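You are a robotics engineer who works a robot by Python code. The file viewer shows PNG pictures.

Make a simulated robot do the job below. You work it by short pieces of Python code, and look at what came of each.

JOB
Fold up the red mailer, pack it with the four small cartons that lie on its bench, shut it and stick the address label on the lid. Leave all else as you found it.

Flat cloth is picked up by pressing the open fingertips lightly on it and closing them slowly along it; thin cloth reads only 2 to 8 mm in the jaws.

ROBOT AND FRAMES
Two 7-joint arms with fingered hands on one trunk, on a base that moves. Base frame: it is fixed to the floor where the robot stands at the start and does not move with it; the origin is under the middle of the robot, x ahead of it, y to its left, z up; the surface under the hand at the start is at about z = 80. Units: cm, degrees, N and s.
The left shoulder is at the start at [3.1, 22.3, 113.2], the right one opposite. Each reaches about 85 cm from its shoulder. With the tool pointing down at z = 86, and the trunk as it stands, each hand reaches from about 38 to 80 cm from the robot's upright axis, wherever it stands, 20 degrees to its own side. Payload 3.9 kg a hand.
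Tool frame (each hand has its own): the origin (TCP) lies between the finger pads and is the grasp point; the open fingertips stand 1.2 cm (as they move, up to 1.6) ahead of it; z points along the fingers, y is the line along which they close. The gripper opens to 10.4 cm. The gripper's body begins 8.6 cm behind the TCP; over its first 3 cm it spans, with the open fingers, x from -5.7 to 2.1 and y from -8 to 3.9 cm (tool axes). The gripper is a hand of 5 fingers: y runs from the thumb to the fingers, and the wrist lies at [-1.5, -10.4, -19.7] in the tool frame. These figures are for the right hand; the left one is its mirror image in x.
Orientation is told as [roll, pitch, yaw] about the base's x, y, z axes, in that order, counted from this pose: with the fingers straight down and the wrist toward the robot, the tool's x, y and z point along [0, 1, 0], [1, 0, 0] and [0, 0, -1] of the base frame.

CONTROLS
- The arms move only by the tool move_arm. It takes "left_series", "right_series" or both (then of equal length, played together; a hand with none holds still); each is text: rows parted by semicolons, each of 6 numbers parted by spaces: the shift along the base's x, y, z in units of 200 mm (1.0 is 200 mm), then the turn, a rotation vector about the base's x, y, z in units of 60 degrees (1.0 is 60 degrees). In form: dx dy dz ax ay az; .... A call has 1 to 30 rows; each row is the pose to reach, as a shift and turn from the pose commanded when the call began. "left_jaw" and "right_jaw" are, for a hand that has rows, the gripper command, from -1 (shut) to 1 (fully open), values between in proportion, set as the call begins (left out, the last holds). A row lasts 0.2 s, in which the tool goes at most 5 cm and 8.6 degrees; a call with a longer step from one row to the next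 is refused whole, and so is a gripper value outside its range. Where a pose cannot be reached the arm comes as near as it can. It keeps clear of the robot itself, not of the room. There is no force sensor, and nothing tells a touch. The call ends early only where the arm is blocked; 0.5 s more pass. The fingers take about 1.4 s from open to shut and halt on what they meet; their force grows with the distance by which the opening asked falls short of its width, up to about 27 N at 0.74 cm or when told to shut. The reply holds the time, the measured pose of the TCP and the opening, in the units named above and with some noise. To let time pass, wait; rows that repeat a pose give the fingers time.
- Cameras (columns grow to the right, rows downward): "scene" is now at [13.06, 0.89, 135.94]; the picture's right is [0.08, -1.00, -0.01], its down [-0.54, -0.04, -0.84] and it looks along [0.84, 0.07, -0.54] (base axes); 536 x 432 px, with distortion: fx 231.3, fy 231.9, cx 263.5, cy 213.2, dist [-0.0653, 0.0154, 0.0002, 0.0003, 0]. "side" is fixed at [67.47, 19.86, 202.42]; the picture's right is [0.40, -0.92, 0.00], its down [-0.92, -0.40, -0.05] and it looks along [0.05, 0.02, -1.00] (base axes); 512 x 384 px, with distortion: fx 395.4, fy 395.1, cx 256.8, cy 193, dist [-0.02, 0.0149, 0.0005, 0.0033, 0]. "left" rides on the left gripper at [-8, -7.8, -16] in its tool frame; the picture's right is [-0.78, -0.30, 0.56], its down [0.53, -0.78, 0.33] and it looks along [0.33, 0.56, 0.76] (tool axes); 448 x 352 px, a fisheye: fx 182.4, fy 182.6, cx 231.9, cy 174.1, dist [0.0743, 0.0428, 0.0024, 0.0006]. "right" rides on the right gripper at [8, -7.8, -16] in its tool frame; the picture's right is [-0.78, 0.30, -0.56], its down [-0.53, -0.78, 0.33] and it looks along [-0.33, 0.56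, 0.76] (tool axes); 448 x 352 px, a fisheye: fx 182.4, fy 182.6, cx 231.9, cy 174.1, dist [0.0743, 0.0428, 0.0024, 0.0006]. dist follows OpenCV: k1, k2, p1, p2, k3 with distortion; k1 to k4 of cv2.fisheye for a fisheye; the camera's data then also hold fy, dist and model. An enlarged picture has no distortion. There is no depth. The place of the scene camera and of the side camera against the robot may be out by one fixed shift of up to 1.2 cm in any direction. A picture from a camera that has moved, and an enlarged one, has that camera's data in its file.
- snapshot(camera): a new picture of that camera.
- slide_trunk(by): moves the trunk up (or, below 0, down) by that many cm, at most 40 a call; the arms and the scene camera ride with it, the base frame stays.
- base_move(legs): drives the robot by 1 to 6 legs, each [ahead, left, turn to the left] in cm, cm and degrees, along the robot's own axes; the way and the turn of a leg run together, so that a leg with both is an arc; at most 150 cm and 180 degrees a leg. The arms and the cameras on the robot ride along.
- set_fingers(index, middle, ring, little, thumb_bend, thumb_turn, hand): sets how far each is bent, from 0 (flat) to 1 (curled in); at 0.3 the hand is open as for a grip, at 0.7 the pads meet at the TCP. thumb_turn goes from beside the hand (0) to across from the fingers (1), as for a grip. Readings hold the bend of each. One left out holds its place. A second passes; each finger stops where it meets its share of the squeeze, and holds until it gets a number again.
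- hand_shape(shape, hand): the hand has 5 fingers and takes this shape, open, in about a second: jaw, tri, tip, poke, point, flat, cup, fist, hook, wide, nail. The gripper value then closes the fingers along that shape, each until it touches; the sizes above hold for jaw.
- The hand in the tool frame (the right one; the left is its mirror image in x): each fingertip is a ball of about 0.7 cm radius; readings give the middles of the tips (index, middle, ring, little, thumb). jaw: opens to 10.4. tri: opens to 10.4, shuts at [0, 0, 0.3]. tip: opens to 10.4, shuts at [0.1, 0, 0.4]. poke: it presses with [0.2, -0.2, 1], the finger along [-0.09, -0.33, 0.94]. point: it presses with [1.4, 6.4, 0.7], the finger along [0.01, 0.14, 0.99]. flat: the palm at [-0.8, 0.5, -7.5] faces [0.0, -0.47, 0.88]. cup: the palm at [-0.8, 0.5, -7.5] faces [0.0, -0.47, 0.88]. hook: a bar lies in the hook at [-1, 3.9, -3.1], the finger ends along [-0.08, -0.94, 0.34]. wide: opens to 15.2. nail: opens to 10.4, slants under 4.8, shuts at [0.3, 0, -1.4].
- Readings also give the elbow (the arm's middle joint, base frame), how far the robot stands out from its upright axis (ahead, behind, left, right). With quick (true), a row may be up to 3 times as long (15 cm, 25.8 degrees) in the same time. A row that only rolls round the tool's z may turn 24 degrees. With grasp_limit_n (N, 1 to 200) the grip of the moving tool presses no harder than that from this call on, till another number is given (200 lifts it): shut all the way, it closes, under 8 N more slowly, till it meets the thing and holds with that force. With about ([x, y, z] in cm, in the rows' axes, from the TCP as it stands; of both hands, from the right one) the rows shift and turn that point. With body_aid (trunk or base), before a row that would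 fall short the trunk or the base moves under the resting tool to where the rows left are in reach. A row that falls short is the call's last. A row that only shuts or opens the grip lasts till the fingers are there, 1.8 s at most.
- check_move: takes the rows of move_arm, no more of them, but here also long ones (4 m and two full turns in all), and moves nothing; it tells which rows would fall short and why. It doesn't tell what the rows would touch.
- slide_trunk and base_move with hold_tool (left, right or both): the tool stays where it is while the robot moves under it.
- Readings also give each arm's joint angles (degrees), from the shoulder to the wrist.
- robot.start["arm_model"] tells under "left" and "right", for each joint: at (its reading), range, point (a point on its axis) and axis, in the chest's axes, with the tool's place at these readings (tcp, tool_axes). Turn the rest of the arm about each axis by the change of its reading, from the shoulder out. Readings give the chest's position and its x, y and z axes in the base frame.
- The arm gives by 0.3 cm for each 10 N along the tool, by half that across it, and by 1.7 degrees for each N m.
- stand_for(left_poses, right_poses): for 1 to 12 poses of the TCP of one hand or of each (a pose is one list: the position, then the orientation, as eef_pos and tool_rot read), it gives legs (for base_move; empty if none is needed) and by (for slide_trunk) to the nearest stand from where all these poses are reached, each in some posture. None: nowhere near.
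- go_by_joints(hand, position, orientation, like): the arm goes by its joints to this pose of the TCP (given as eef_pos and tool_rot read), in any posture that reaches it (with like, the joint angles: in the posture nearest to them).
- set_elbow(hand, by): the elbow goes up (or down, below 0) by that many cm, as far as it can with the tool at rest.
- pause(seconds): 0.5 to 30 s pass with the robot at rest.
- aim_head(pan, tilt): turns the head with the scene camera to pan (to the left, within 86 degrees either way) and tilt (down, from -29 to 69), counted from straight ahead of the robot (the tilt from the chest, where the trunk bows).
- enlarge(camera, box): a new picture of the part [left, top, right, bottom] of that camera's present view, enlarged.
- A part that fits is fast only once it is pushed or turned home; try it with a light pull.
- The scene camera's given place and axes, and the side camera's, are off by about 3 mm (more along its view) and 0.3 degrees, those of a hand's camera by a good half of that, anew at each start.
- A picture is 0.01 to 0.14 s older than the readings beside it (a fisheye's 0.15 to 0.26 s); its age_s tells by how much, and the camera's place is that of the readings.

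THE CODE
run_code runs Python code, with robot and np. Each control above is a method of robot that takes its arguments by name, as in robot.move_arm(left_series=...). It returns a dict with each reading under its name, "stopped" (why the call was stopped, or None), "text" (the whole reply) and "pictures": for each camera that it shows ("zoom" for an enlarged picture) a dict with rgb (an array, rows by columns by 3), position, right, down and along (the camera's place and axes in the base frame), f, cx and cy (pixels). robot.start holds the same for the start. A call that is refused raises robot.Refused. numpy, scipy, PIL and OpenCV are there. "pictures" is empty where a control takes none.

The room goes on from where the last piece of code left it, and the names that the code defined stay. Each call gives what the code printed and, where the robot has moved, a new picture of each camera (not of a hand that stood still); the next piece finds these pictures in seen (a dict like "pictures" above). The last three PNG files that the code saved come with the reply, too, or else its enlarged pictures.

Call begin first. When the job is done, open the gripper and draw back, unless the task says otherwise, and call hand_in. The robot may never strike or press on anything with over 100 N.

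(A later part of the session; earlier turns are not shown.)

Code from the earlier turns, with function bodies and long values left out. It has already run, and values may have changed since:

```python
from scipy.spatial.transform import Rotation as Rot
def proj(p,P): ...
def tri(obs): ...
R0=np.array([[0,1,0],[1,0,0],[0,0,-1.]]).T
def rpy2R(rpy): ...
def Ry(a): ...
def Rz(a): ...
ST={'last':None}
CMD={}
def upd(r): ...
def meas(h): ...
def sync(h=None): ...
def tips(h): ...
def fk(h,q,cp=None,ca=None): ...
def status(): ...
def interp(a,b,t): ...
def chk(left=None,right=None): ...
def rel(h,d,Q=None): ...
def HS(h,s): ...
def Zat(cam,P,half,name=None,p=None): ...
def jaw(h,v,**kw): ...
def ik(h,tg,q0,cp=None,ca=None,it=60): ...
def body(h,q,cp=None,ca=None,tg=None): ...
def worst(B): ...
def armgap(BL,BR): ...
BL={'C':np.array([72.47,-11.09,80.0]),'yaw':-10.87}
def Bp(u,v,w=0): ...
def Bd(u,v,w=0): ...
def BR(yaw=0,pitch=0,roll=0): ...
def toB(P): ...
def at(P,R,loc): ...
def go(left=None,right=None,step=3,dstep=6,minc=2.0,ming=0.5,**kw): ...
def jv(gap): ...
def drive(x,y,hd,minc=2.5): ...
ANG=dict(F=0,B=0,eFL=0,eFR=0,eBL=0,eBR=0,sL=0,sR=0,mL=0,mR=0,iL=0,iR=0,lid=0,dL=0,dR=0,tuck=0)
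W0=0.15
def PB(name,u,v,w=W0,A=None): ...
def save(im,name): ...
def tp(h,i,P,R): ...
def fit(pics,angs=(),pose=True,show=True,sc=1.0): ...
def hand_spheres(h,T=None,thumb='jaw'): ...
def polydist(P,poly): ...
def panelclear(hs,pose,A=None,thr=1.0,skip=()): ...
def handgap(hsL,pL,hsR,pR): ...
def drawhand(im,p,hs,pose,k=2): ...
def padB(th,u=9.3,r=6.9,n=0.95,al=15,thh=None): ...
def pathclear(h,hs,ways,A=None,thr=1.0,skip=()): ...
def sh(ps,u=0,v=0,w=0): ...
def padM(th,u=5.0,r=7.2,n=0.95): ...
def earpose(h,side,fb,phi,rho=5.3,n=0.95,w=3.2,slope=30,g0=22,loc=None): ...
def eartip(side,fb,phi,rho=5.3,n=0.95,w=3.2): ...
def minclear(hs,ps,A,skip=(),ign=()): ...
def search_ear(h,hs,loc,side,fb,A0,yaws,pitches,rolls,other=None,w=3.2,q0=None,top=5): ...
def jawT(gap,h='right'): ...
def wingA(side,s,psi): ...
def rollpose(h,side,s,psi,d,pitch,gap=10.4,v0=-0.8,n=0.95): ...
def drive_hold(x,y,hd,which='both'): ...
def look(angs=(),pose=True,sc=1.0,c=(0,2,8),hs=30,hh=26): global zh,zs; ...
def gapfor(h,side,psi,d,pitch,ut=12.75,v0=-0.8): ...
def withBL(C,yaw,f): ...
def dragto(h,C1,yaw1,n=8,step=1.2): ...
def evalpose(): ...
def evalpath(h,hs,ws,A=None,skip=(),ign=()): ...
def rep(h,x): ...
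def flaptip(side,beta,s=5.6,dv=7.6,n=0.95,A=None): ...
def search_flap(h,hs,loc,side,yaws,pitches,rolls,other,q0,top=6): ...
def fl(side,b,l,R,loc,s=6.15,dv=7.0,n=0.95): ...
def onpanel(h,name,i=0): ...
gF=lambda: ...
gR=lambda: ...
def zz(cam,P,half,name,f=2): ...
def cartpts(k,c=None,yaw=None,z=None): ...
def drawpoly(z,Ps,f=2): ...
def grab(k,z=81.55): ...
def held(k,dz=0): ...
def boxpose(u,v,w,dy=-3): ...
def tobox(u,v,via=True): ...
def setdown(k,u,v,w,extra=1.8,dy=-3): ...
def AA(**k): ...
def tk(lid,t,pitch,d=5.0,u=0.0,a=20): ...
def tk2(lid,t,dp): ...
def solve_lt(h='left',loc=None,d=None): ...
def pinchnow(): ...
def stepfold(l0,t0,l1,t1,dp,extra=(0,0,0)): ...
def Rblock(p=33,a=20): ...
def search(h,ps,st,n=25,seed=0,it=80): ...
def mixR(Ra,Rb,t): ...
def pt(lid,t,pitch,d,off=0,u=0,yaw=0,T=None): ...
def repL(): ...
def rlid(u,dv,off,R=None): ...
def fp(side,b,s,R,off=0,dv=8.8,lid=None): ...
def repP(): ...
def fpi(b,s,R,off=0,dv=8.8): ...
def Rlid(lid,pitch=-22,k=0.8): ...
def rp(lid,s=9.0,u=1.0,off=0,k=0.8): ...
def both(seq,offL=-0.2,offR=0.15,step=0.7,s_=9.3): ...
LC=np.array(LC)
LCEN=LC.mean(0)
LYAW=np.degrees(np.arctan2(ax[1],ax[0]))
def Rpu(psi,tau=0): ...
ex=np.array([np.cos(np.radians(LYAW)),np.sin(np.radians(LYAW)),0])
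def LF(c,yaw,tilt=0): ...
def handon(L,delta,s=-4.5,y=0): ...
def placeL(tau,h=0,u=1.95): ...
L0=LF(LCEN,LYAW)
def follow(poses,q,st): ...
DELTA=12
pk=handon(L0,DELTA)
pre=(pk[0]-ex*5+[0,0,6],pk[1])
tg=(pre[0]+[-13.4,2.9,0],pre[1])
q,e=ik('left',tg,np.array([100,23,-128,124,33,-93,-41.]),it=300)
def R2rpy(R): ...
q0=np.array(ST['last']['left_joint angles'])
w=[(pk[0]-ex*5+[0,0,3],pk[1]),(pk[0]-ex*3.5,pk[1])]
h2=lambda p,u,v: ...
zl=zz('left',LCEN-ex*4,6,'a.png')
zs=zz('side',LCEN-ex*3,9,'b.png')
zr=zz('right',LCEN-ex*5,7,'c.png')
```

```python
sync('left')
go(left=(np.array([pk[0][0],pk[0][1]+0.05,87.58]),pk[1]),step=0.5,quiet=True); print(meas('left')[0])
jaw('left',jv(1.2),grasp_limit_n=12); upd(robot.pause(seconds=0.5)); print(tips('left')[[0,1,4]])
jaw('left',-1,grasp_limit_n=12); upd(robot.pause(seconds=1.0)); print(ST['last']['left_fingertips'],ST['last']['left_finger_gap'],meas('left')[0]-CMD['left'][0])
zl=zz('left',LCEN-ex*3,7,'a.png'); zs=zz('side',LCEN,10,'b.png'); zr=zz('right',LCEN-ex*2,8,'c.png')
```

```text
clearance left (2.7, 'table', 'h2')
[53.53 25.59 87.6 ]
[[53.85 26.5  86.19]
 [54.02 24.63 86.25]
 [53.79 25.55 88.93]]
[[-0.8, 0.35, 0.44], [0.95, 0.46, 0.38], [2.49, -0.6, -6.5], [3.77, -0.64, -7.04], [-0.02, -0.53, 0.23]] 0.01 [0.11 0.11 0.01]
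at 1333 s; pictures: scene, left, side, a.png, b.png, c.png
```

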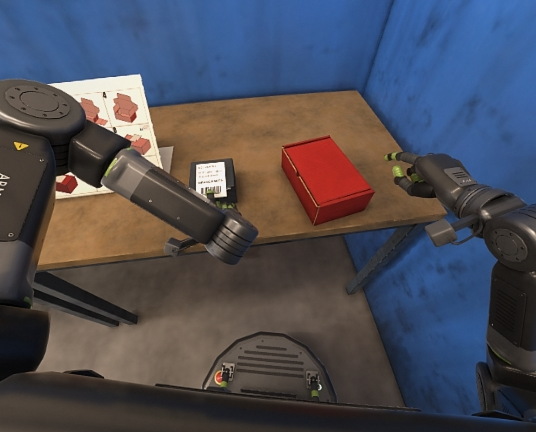

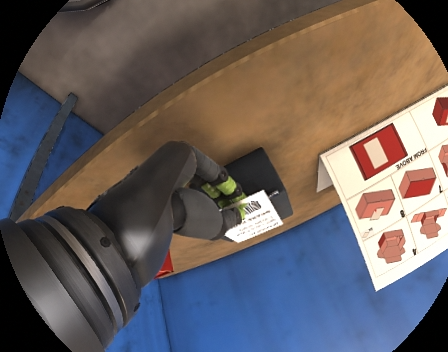

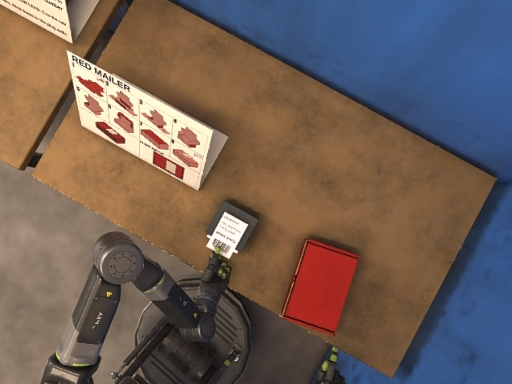

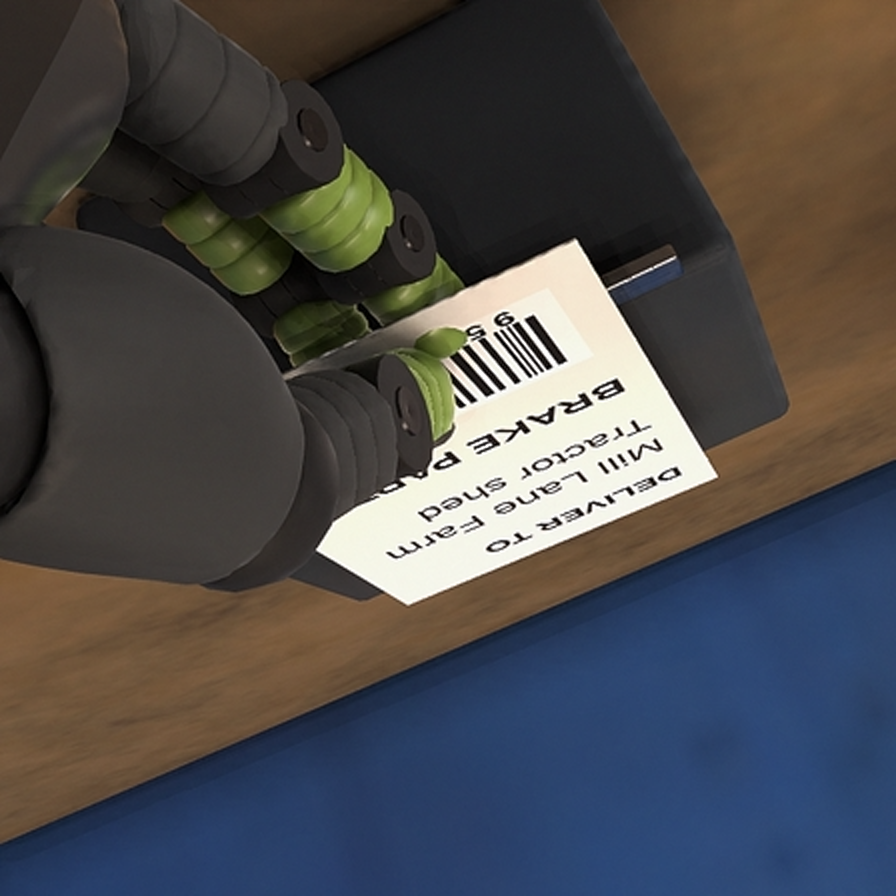

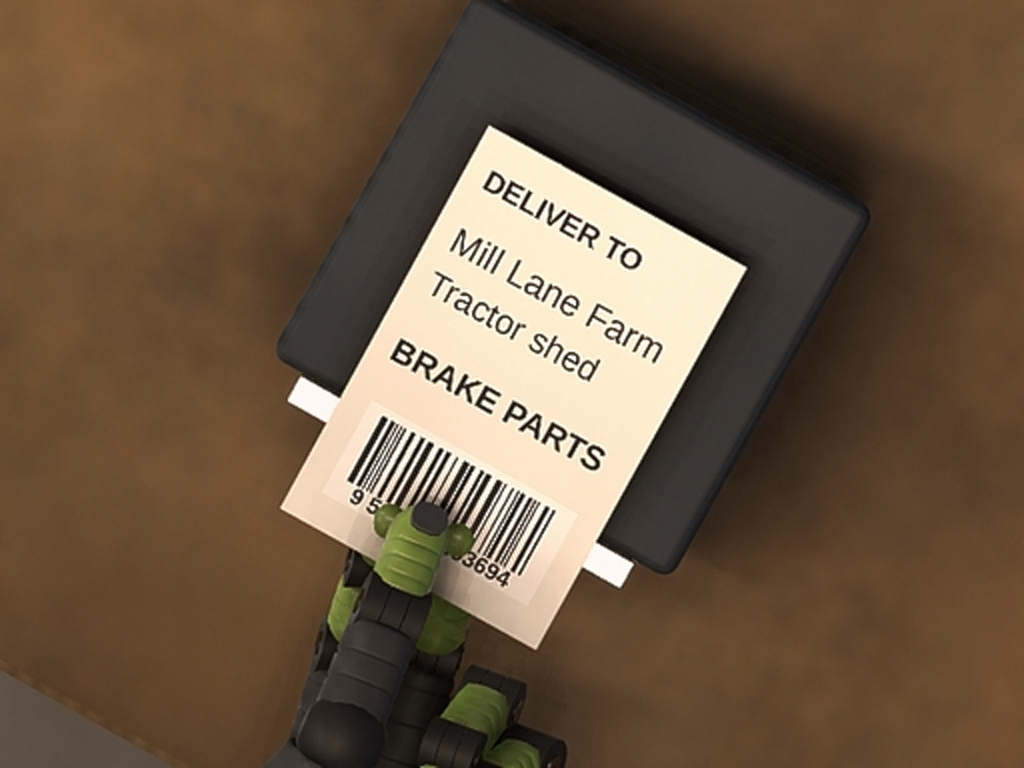

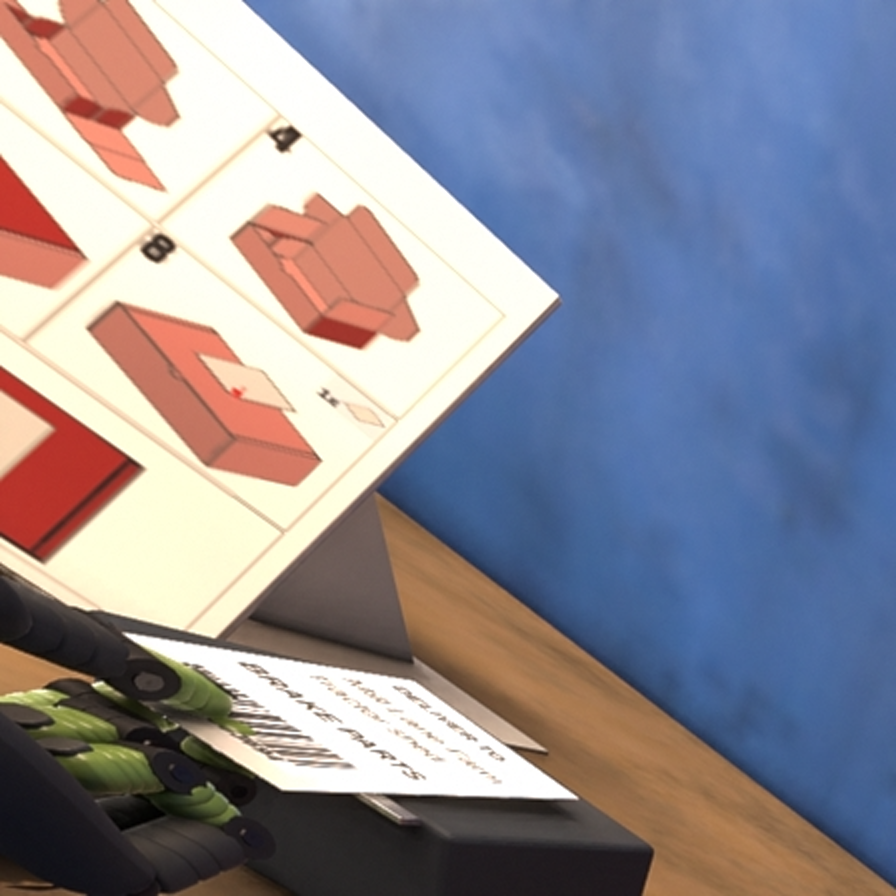

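```python
go(left=[rel('left',(0,0,1.5))],step=0.4,quiet=True)
go(left=[rel('left',(0,0,6.5))],step=1,quiet=True); upd(robot.pause(seconds=0.7))
c=LCEN+[0,0,8.5]
zl=zz('left',c-ex*1,8,'a.png'); zs=zz('side',c,11,'b.png'); zh=zz('scene',c,9,'c.png'); zr=Zat('right',c,9)
Hpose=meas('left'); print(Hpose[0],ST['last']['left_fingertips'])
```

```text
[53.37 25.57 95.7 ] [[-0.8, 0.35, 0.44], [0.95, 0.46, 0.38], [2.5, -0.43, -6.59], [3.68, -0.61, -7.13], [0.01, -0.57, 0.19]]
at 1336 s; pictures: scene, left, side, a.png, b.png, c.png
```

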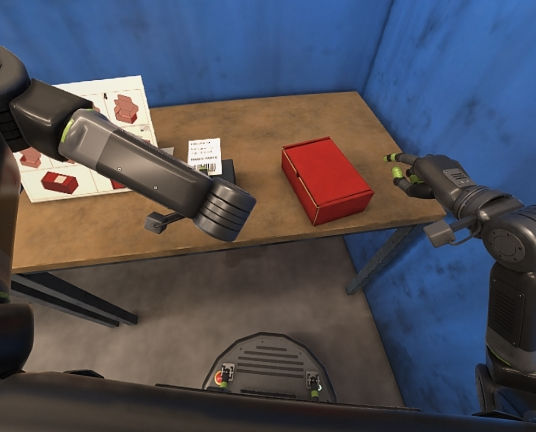

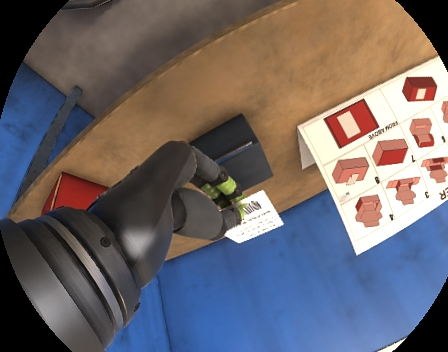

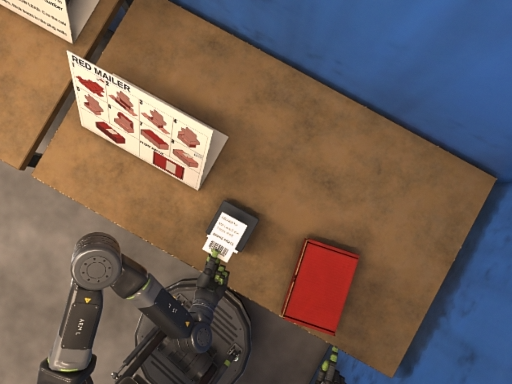

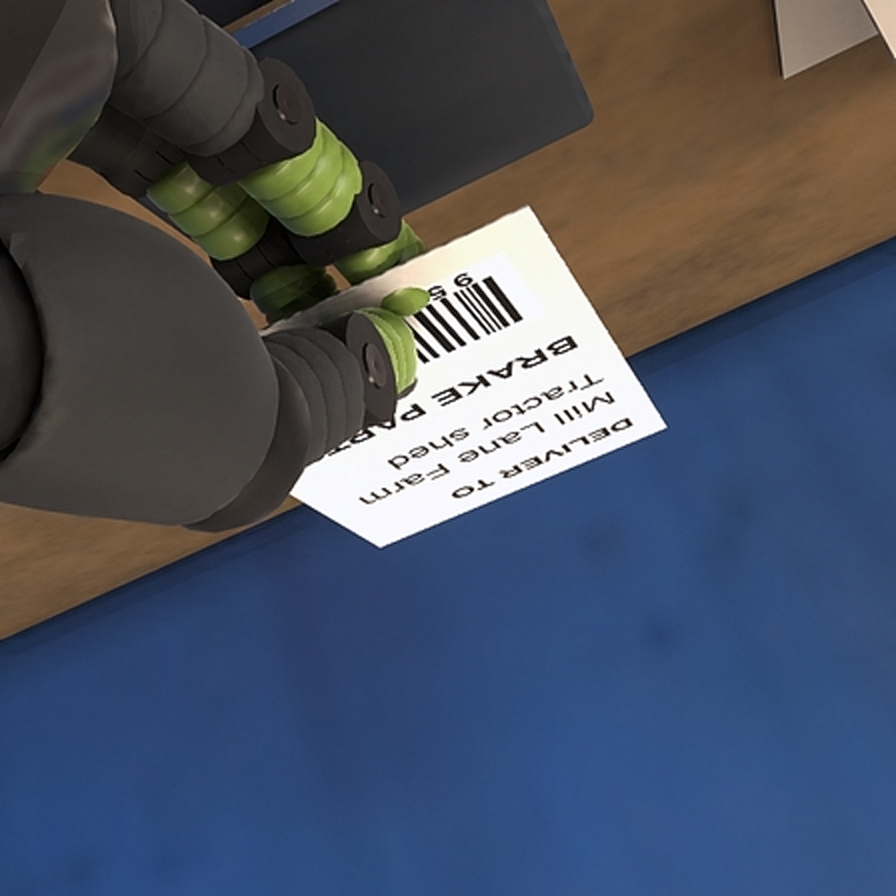

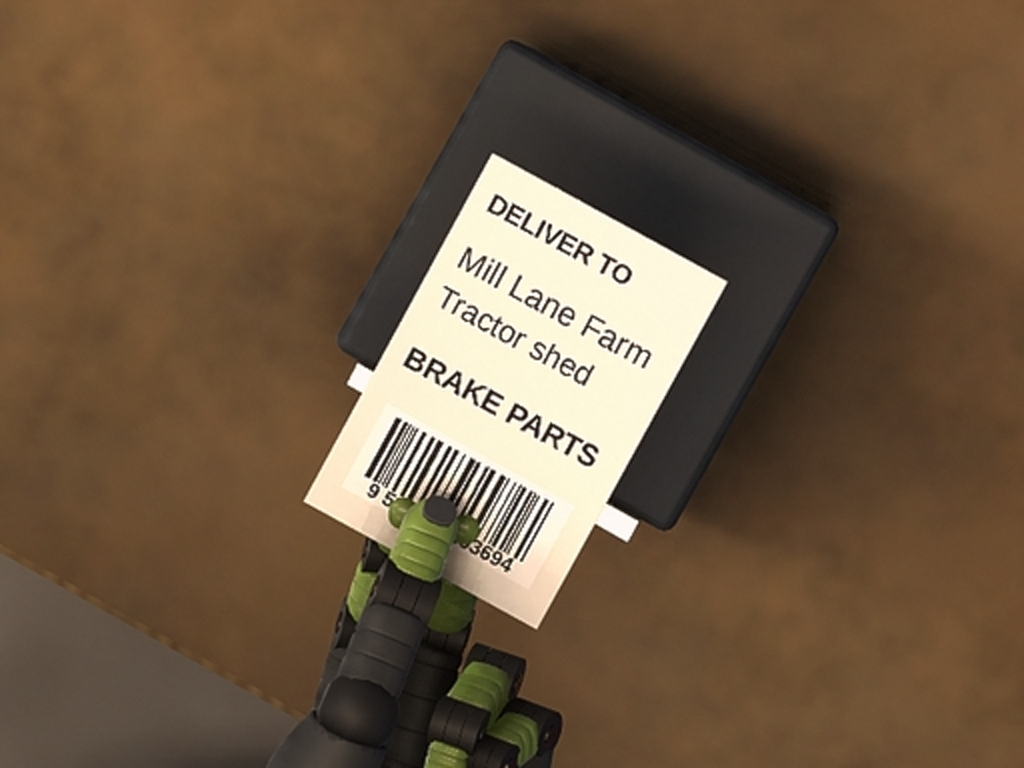

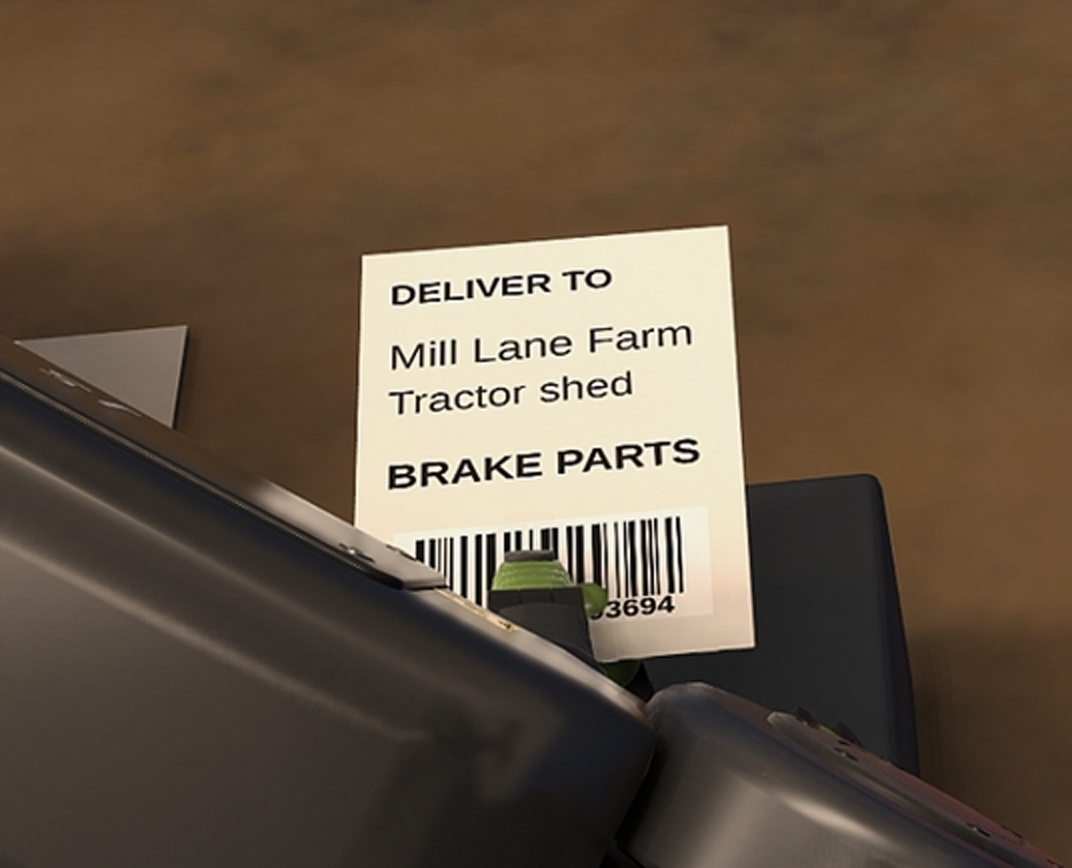

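```python
from scipy.optimize import least_squares
LK={'TL':[5.7,3.8,0],'TR':[5.7,-3.8,0],'BR':[-5.7,-3.8,0],'BL':[-5.7,3.8,0]}
def fitlabel(obs,L):
    def f(x):
        R=Rot.from_rotvec(x[3:]).as_matrix()@L[1]; c=L[0]+x[:3]; r=[]
        for p,k,u,v in obs:
            P=c+R@np.array(LK[k]); d=np.linalg.norm(P-p['position'])
            r+=list((proj(p,P)[0]-[u/2-0.25,v/2-0.25])*d/p['f'])
        return r
    s=least_squares(f,np.zeros(6)); print('res',np.round(s.fun,2))
    return (L[0]+s.x[:3],Rot.from_rotvec(s.x[3:]).as_matrix()@L[1])
obs=[(zs,'TL',492,153),(zs,'TR',728,281),(zs,'BR',537,629),(zs,'BL',304,500),(zl,'BL',528,206),(zl,'TL',667,428),(zl,'TR',381,547)]
Lh=fitlabel(obs,LF(c,LYAW)); print(Lh[0],Rot.from_matrix(Lh[1]).as_euler('ZYX',degrees=True))
GR=(Hpose[1].T@(Lh[0]-Hpose[0]),Hpose[1].T@Lh[1]); print('in hand',GR[0],GR[1])
def handfor(L): R=L[1]@GR[1].T; return (L[0]-R@GR[0],R)
Tq=np.array(ST['last']['left_fingertips']); Tq[:2,1]=0.75; Tq[4,1]=-0.75
hsT=hand_spheres('left',Tq)
ANG.update(lid=91.5)
print(PB('lid',0,15.75+2,W0-0.15),PB('lid',0,15.75+13.4,W0-0.15))
for tau in (10,13,16,19,22):
    pl=handfor(placeL(tau)); print(tau,panelclear(hsT,pl,thr=2.5),follow([CMD['left'],(pl[0]+[0,0,6],pl[1]),pl],np.array(ST['last']['left_joint angles']),(3.87,23,-18.1,0)))
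```

```text
res [ 0.02  0.01 -0.02  0.02  0.01 -0.02  0.02  0.01  0.02 -0.    0.01 -0.01  0.01 -0.  ]
[58.11 24.91 96.33] [-5.48 -6.46  1.04]
in hand [ 1.19 -0.64  4.64] [[ 0.21 -0.98 -0.01]
 [-0.11 -0.02 -0.99]
 [ 0.97  0.21 -0.12]]
[0.   5.65 8.35] [ 0.   -5.75  8.05]
10 {'F': (-0.9, 'middle1'), 'lid': (-0.9, 'middle1'), 'tuck': (-0.6, 'middle1')} (14, np.float64(0.0), (7.2, 'disp', 'h2'), [113, 12, -129, 97, 77, -23, -138])
13 {'F': (-0.7, 'middle1'), 'lid': (-0.3, 'middle1'), 'tuck': (-0.2, 'middle1')} (14, np.float64(0.0), (7.3, 'disp', 'h2'), [111, 13, -124, 95, 82, -30, -146])
16 {'F': (-0.1, 'middle1'), 'lid': (0.4, 'middle1'), 'tuck': (0.4, 'middle1')} (14, np.float64(0.0), (7.4, 'disp', 'h2'), [110, 13, -120, 94, 86, -37, -151])
19 {'F': (0.6, 'middle1'), 'lid': (1.0, 'middle1'), 'tuck': (1.1, 'middle1')} (14, np.float64(0.0), (7.5, 'disp', 'h2'), [109, 13, -117, 92, 88, -42, -154])
22 {'F': (1.3, 'middle1'), 'lid': (1.7, 'middle2'), 'tuck': (1.7, 'middle1')} (12, np.float64(0.0), (7.6, 'disp', 'h2'), [109, 12, -114, 90, 90, -48, -157])
at 1336 s; pictures: none, as the robot has not moved
```

```python
zs0=Zat('side',Bp(0,0),20); zh0=Zat('scene',Bp(0,0,6),18); fit([zs0,zh0],[])
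TAU=21
def placeL(tau,h=0,u=1.95,v=5.7,dyaw=0):
    R=Rz(BL['yaw']+dyaw)@Ry(tau); far=Bp(u,v,8.35+h); return (far-R@np.array([5.7,0,0]),R)
sync('left')
pl=handfor(placeL(TAU,2.5))
mid=interp(CMD['left'],(pl[0]+[0,0,4],pl[1]),0.5); mid=(mid[0]+[0,0,2.5],mid[1])
w=[mid,(pl[0]+[0,0,3],pl[1]),pl]
print(chk(left=w+[handfor(placeL(TAU))])); print(evalpath('left',hsT,w))
go(left=w,step=1.5,dstep=4); upd(robot.pause(seconds=0.7))
def labelview(h=None):
    global zs,zl,zh,Lnow
    Hp=meas('left'); Lnow=(Hp[0]+Hp[1]@GR[0],Hp[1]@GR[1])
    cs=[Lnow[0]+Lnow[1]@np.array(LK[k]) for k in ('TL','TR','BR','BL','TL')]
    tg=[Bp(1.95+a,b,8.25) for a,b in [(-3.8,5.7),(3.8,5.7),(3.8,-5.7),(-3.8,-5.7),(-3.8,5.7)]]
    zs=Zat('side',Bp(0,0,9),14); zh=Zat('scene',Bp(2,0,10),13); zl=Zat('left',Lnow[0],9)
    save(drawpoly(zs,[cs,tg]),'a.png'); save(drawpoly(zh,[cs,tg]),'b.png'); save(drawpoly(zl,[cs,tg]),'c.png')
    print([toB(c).round(2).tolist() for c in cs[:4]])
labelview()
```

```text
fit [55.5  -5.68] yaw -84.73 {} cost 4846->4647
every row is in reach
left fingertips at the last pose, as now bent (base frame): [[54.4, -1.6, 91.6], [52.6, -2.1, 91.4], [49.3, 3.1, 95.2], [48.0, 3.1, 95.5], [53.5, -2.1, 92.5]]
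((3, '', ''), (7.5, 'disp', 'h2'), 0, (17.9, 'h1', 'h2'), array([ 110,   13, -111,   90,   91,  -50, -158]))
plan {'left': (7.4, 'disp', 'h2')} {'left': 0} (17.9, 'h1', 'h2') {'left': array([ 109,   13, -111,   90,   91,  -50, -158])}
left pos [53.48 -1.7  94.58] rpy [-10.   62.5  97.3] gap 0.01 q [ 110   14 -110   91   91  -51 -158] elb [ 45.  39. 121.] err [ 0.1  -0.    0.04] 0.1deg
right pos [ 38.24 -13.33  96.98] rpy [ -0.3 -29.9  -3.6] gap 0.00 q [ 13  31   7 142  35 -78  13] elb [  1. -18.  85.] err [-0.02 -0.01  0.02] 0.0deg
base [3.87, 23.01, -18.1] chest [2.95, 23.03, 113.13] t 1342.3 stopped None
  clearance left (13.1, 'disp', 'h2')
[[-1.95, 5.72, 10.89], [5.65, 5.71, 10.88], [5.64, -4.94, 14.95], [-1.96, -4.93, 14.96]]
at 1343 s; pictures: scene, left, side, a.png, b.png, c.png
```

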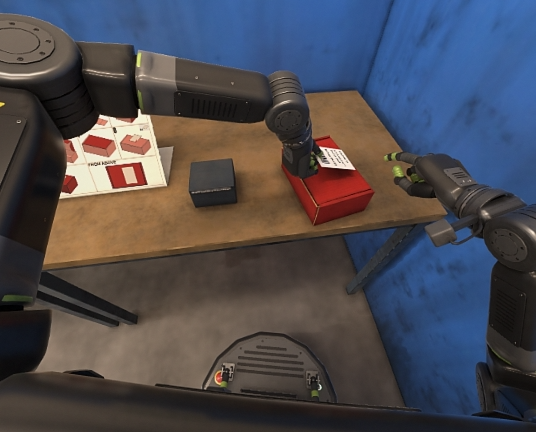

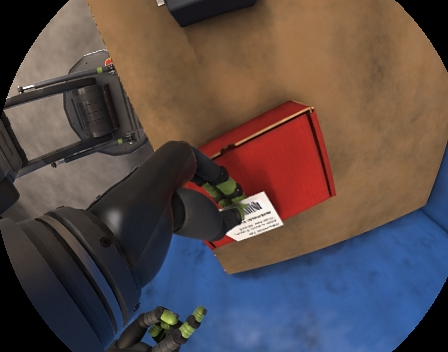

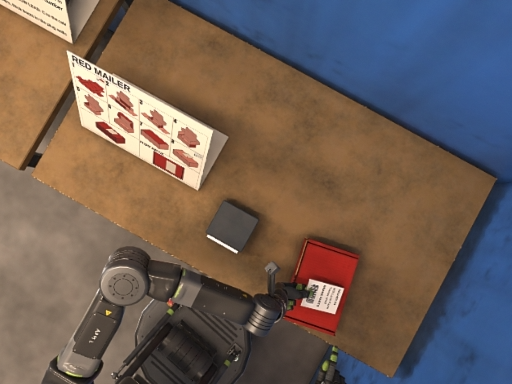

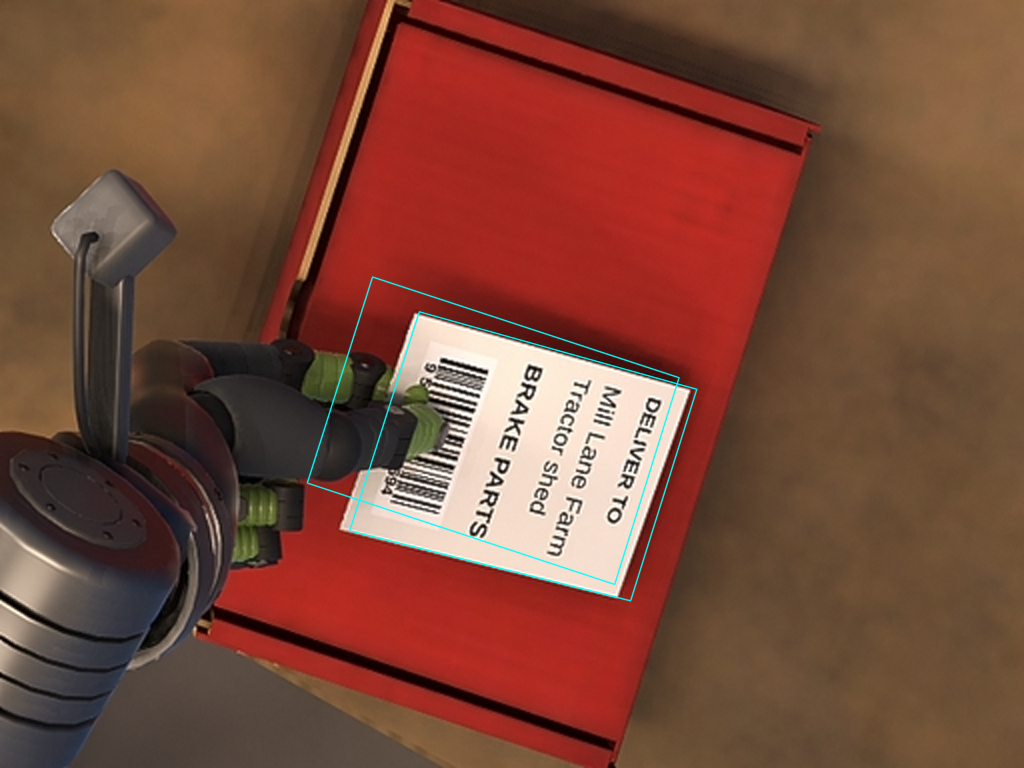

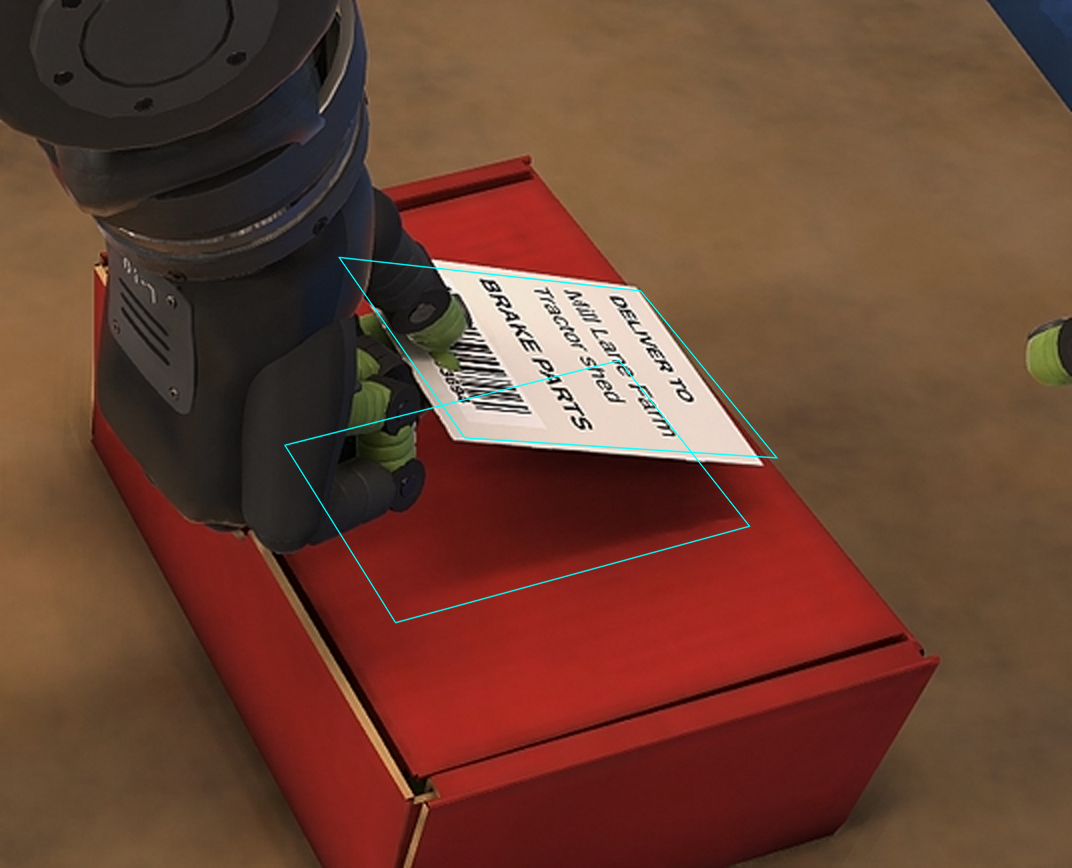

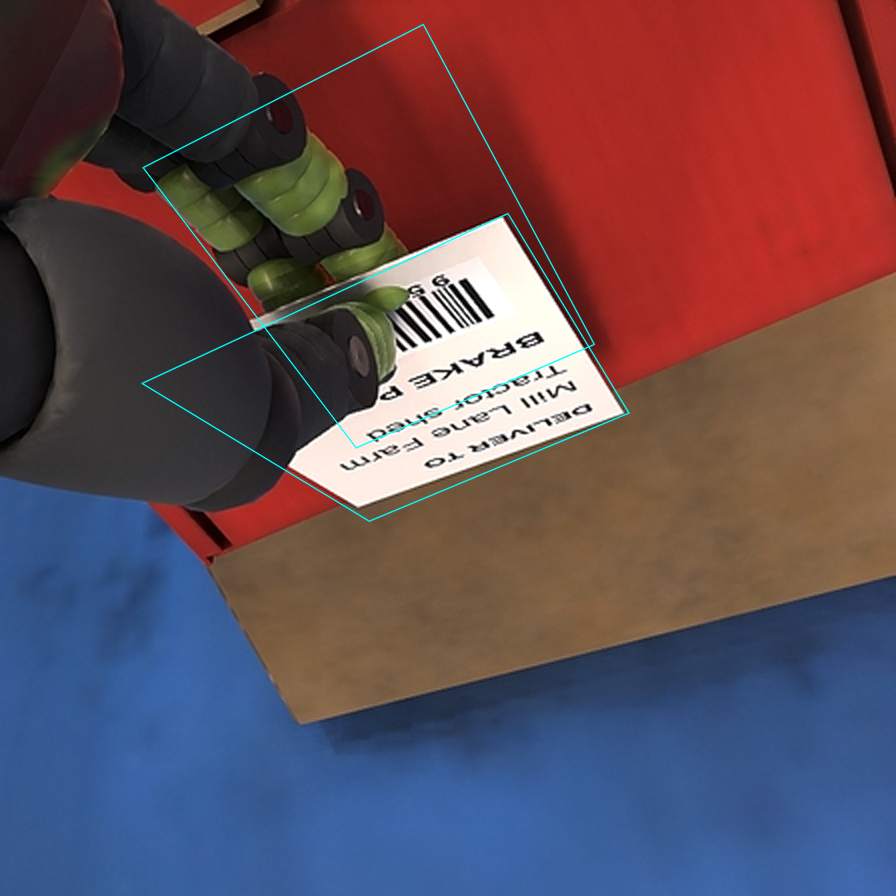

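```python
obs=[(zs,'TL',692,388),(zs,'TR',619,595),(zs,'BR',341,528),(zs,'BL',416,313),(zl,'BL',503,217),(zl,'TL',624,411),(zl,'TR',358,507),(zh,'TL',637,288),(zh,'TR',762,464),(zh,'BR',453,440)]
Lh=fitlabel(obs,Lnow); print(Rot.from_matrix(Rz(-BL['yaw'])@Lh[1]).as_euler('ZYX',degrees=True),[toB(Lh[0]+Lh[1]@np.array(LK[k])).round(2).tolist() for k in LK])
Hp=meas('left'); GR=(Hp[1].T@(Lh[0]-Hp[0]),Hp[1].T@Lh[1]); sync('left')
TAU=22
pl=handfor(placeL(TAU,0.7)); print(panelclear(hsT,handfor(placeL(TAU,0)),thr=2.5))
LPR_=np.array(ST['last']['right_fingertips'][0]); hsPR=hand_spheres('right',thumb='point')
RH=Rot.from_rotvec(Bd(1,0,0)*np.radians(-15)).as_matrix()@BR(90,-20)
def rlab(L,x,y,off): return at(L[0]+L[1]@np.array([x,y,0.72+off]),RH,LPR_)
pr=rlab(placeL(TAU,0),4.8,0,3.0)
print(panelclear(hsPR,rlab(placeL(TAU,0),4.8,0,0),thr=2.5),handgap(hsT,handfor(placeL(TAU,0)),hsPR,rlab(placeL(TAU,0),4.8,0,0)))
wr=[sh(pr,u=4,v=2,w=4),pr]; print(evalpath('right',hsPR,wr))
go(right=wr,step=2,quiet=True)
go(left=pl,step=0.6,dstep=2,quiet=True); upd(robot.pause(seconds=0.5))
labelview()
```

```text
res [-0.05  0.02 -0.02  0.05 -0.03 -0.   -0.03 -0.02  0.07  0.02  0.06  0.03  0.08  0.02 -0.05  0.03  0.04  0.06  0.02  0.02]
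[-0.13 21.89  2.84] [[-1.91, 5.49, 11.04], [5.68, 5.33, 10.69], [5.66, -5.24, 14.94], [-1.93, -5.09, 15.29]]
{'F': (1.3, 'middle1'), 'lid': (1.6, 'middle2'), 'tuck': (1.7, 'middle1')}
{'B': (0.9, 'middle2'), 'lid': (0.2, 'thumb2'), 'eBR': (1.3, 'thumb1'), 'sR': (0.9, 'thumb1'), 'mR': (0.8, 'thumb1'), 'iR': (0.8, 'thumb1'), 'dR': (0.8, 'thumb1')} (7.5, 'thumbtip', 'index2')
((2.9, 'lid', 'thumb2'), (12.6, 'wall', 'elbow'), 0, (14.8, 'h1', 'cam'), array([ 27,  27,  -3, 110,  51, -72,   3]))
[[-1.96, 5.57, 9.06], [5.64, 5.58, 9.03], [5.67, -4.97, 13.35], [-1.93, -4.98, 13.38]]
at 1347 s; pictures: scene, right, left, side, a.png, b.png, c.png
```

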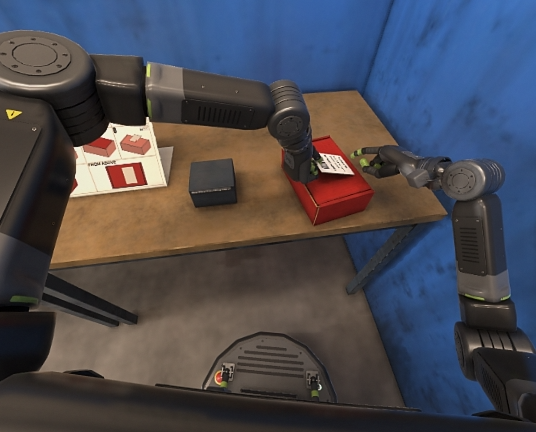

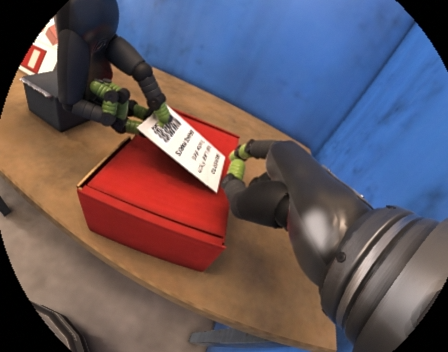

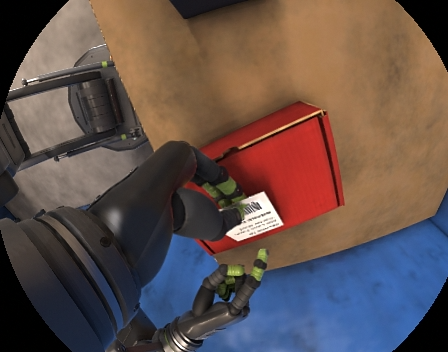

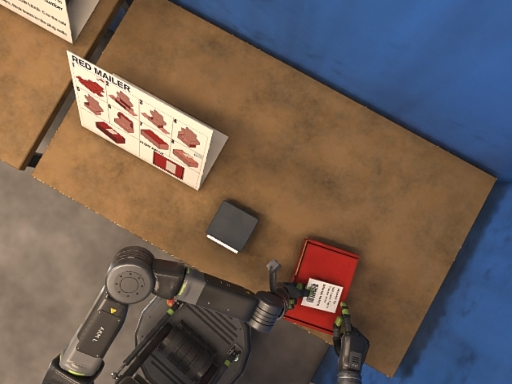

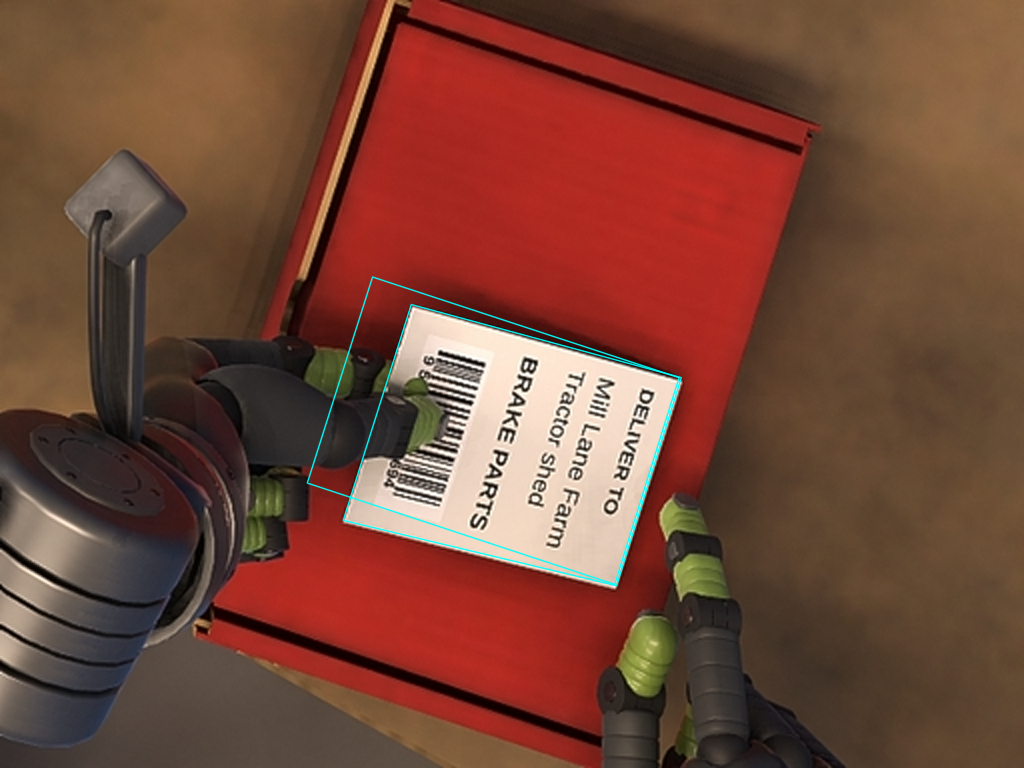

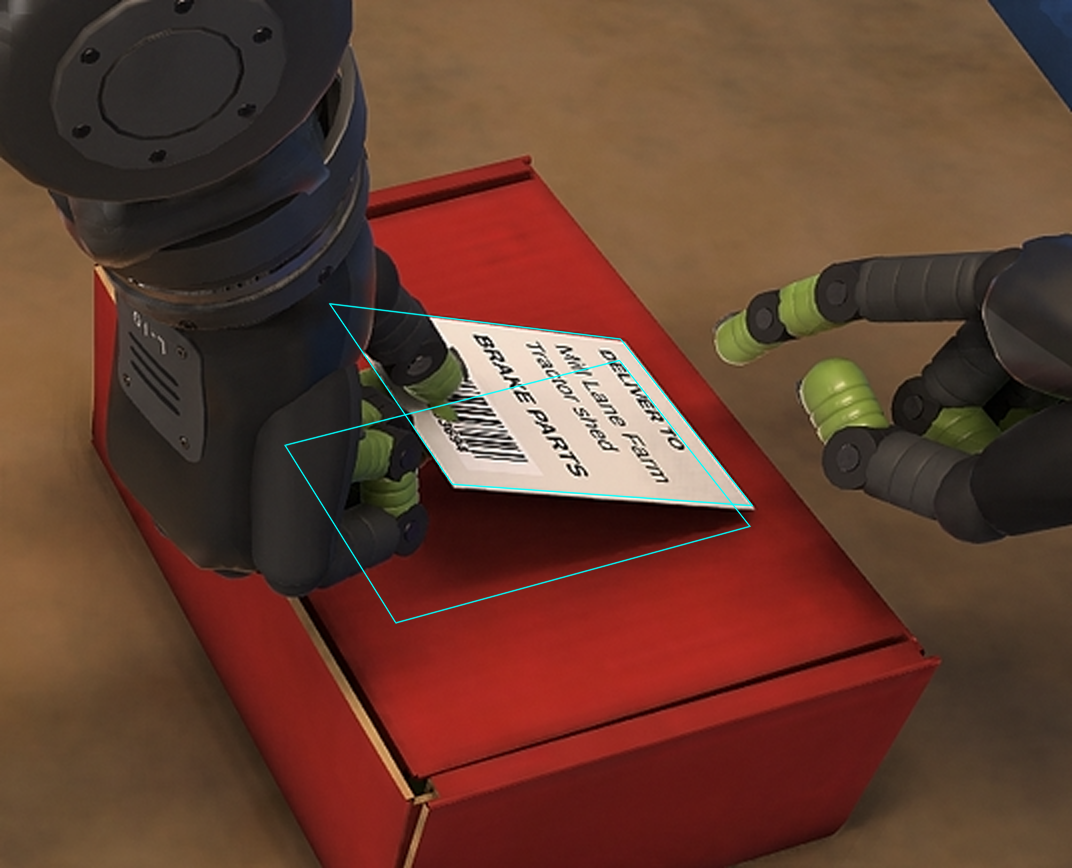

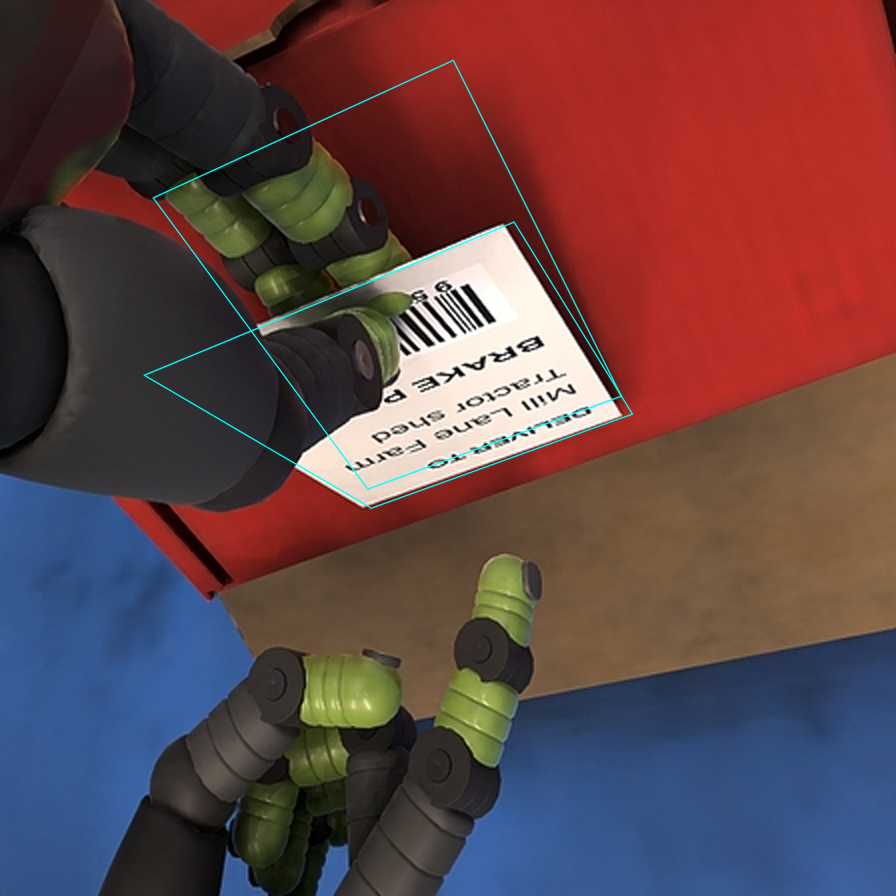

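```python
sync()
RH=Rot.from_rotvec(Bd(1,0,0)*np.radians(-15)).as_matrix()@BR(90,-2)
Lp=placeL(TAU,-0.05)
print(panelclear(hsPR,rlab(Lp,4.8,0,0),thr=2.5,skip=('index',)),handgap(hsT,handfor(Lp),hsPR,rlab(Lp,4.8,0,0)))
go(right=[rlab(Lp,4.8,0,3.0)],step=1,quiet=True)
go(left=handfor(placeL(TAU,-0.12)),step=0.3,dstep=2,quiet=True)
go(right=[rlab(Lp,4.8,0,0.6)],step=0.8,quiet=True); upd(robot.pause(seconds=0.5))
labelview()
zr=zz('right',Bp(2,2,9),8,'c.png'); print(toB(tips('right')[0]))
```

```text
{'B': (2.4, 'thumb2'), 'lid': (1.7, 'thumb2')} (7.5, 'thumbtip', 'index2')
[[-1.92, 5.84, 8.34], [5.68, 5.83, 8.34], [5.68, -4.76, 12.56], [-1.92, -4.75, 12.57]]
[1.88 5.55 9.82]
at 1350 s; pictures: scene, right, left, side, a.png, b.png, c.png
```

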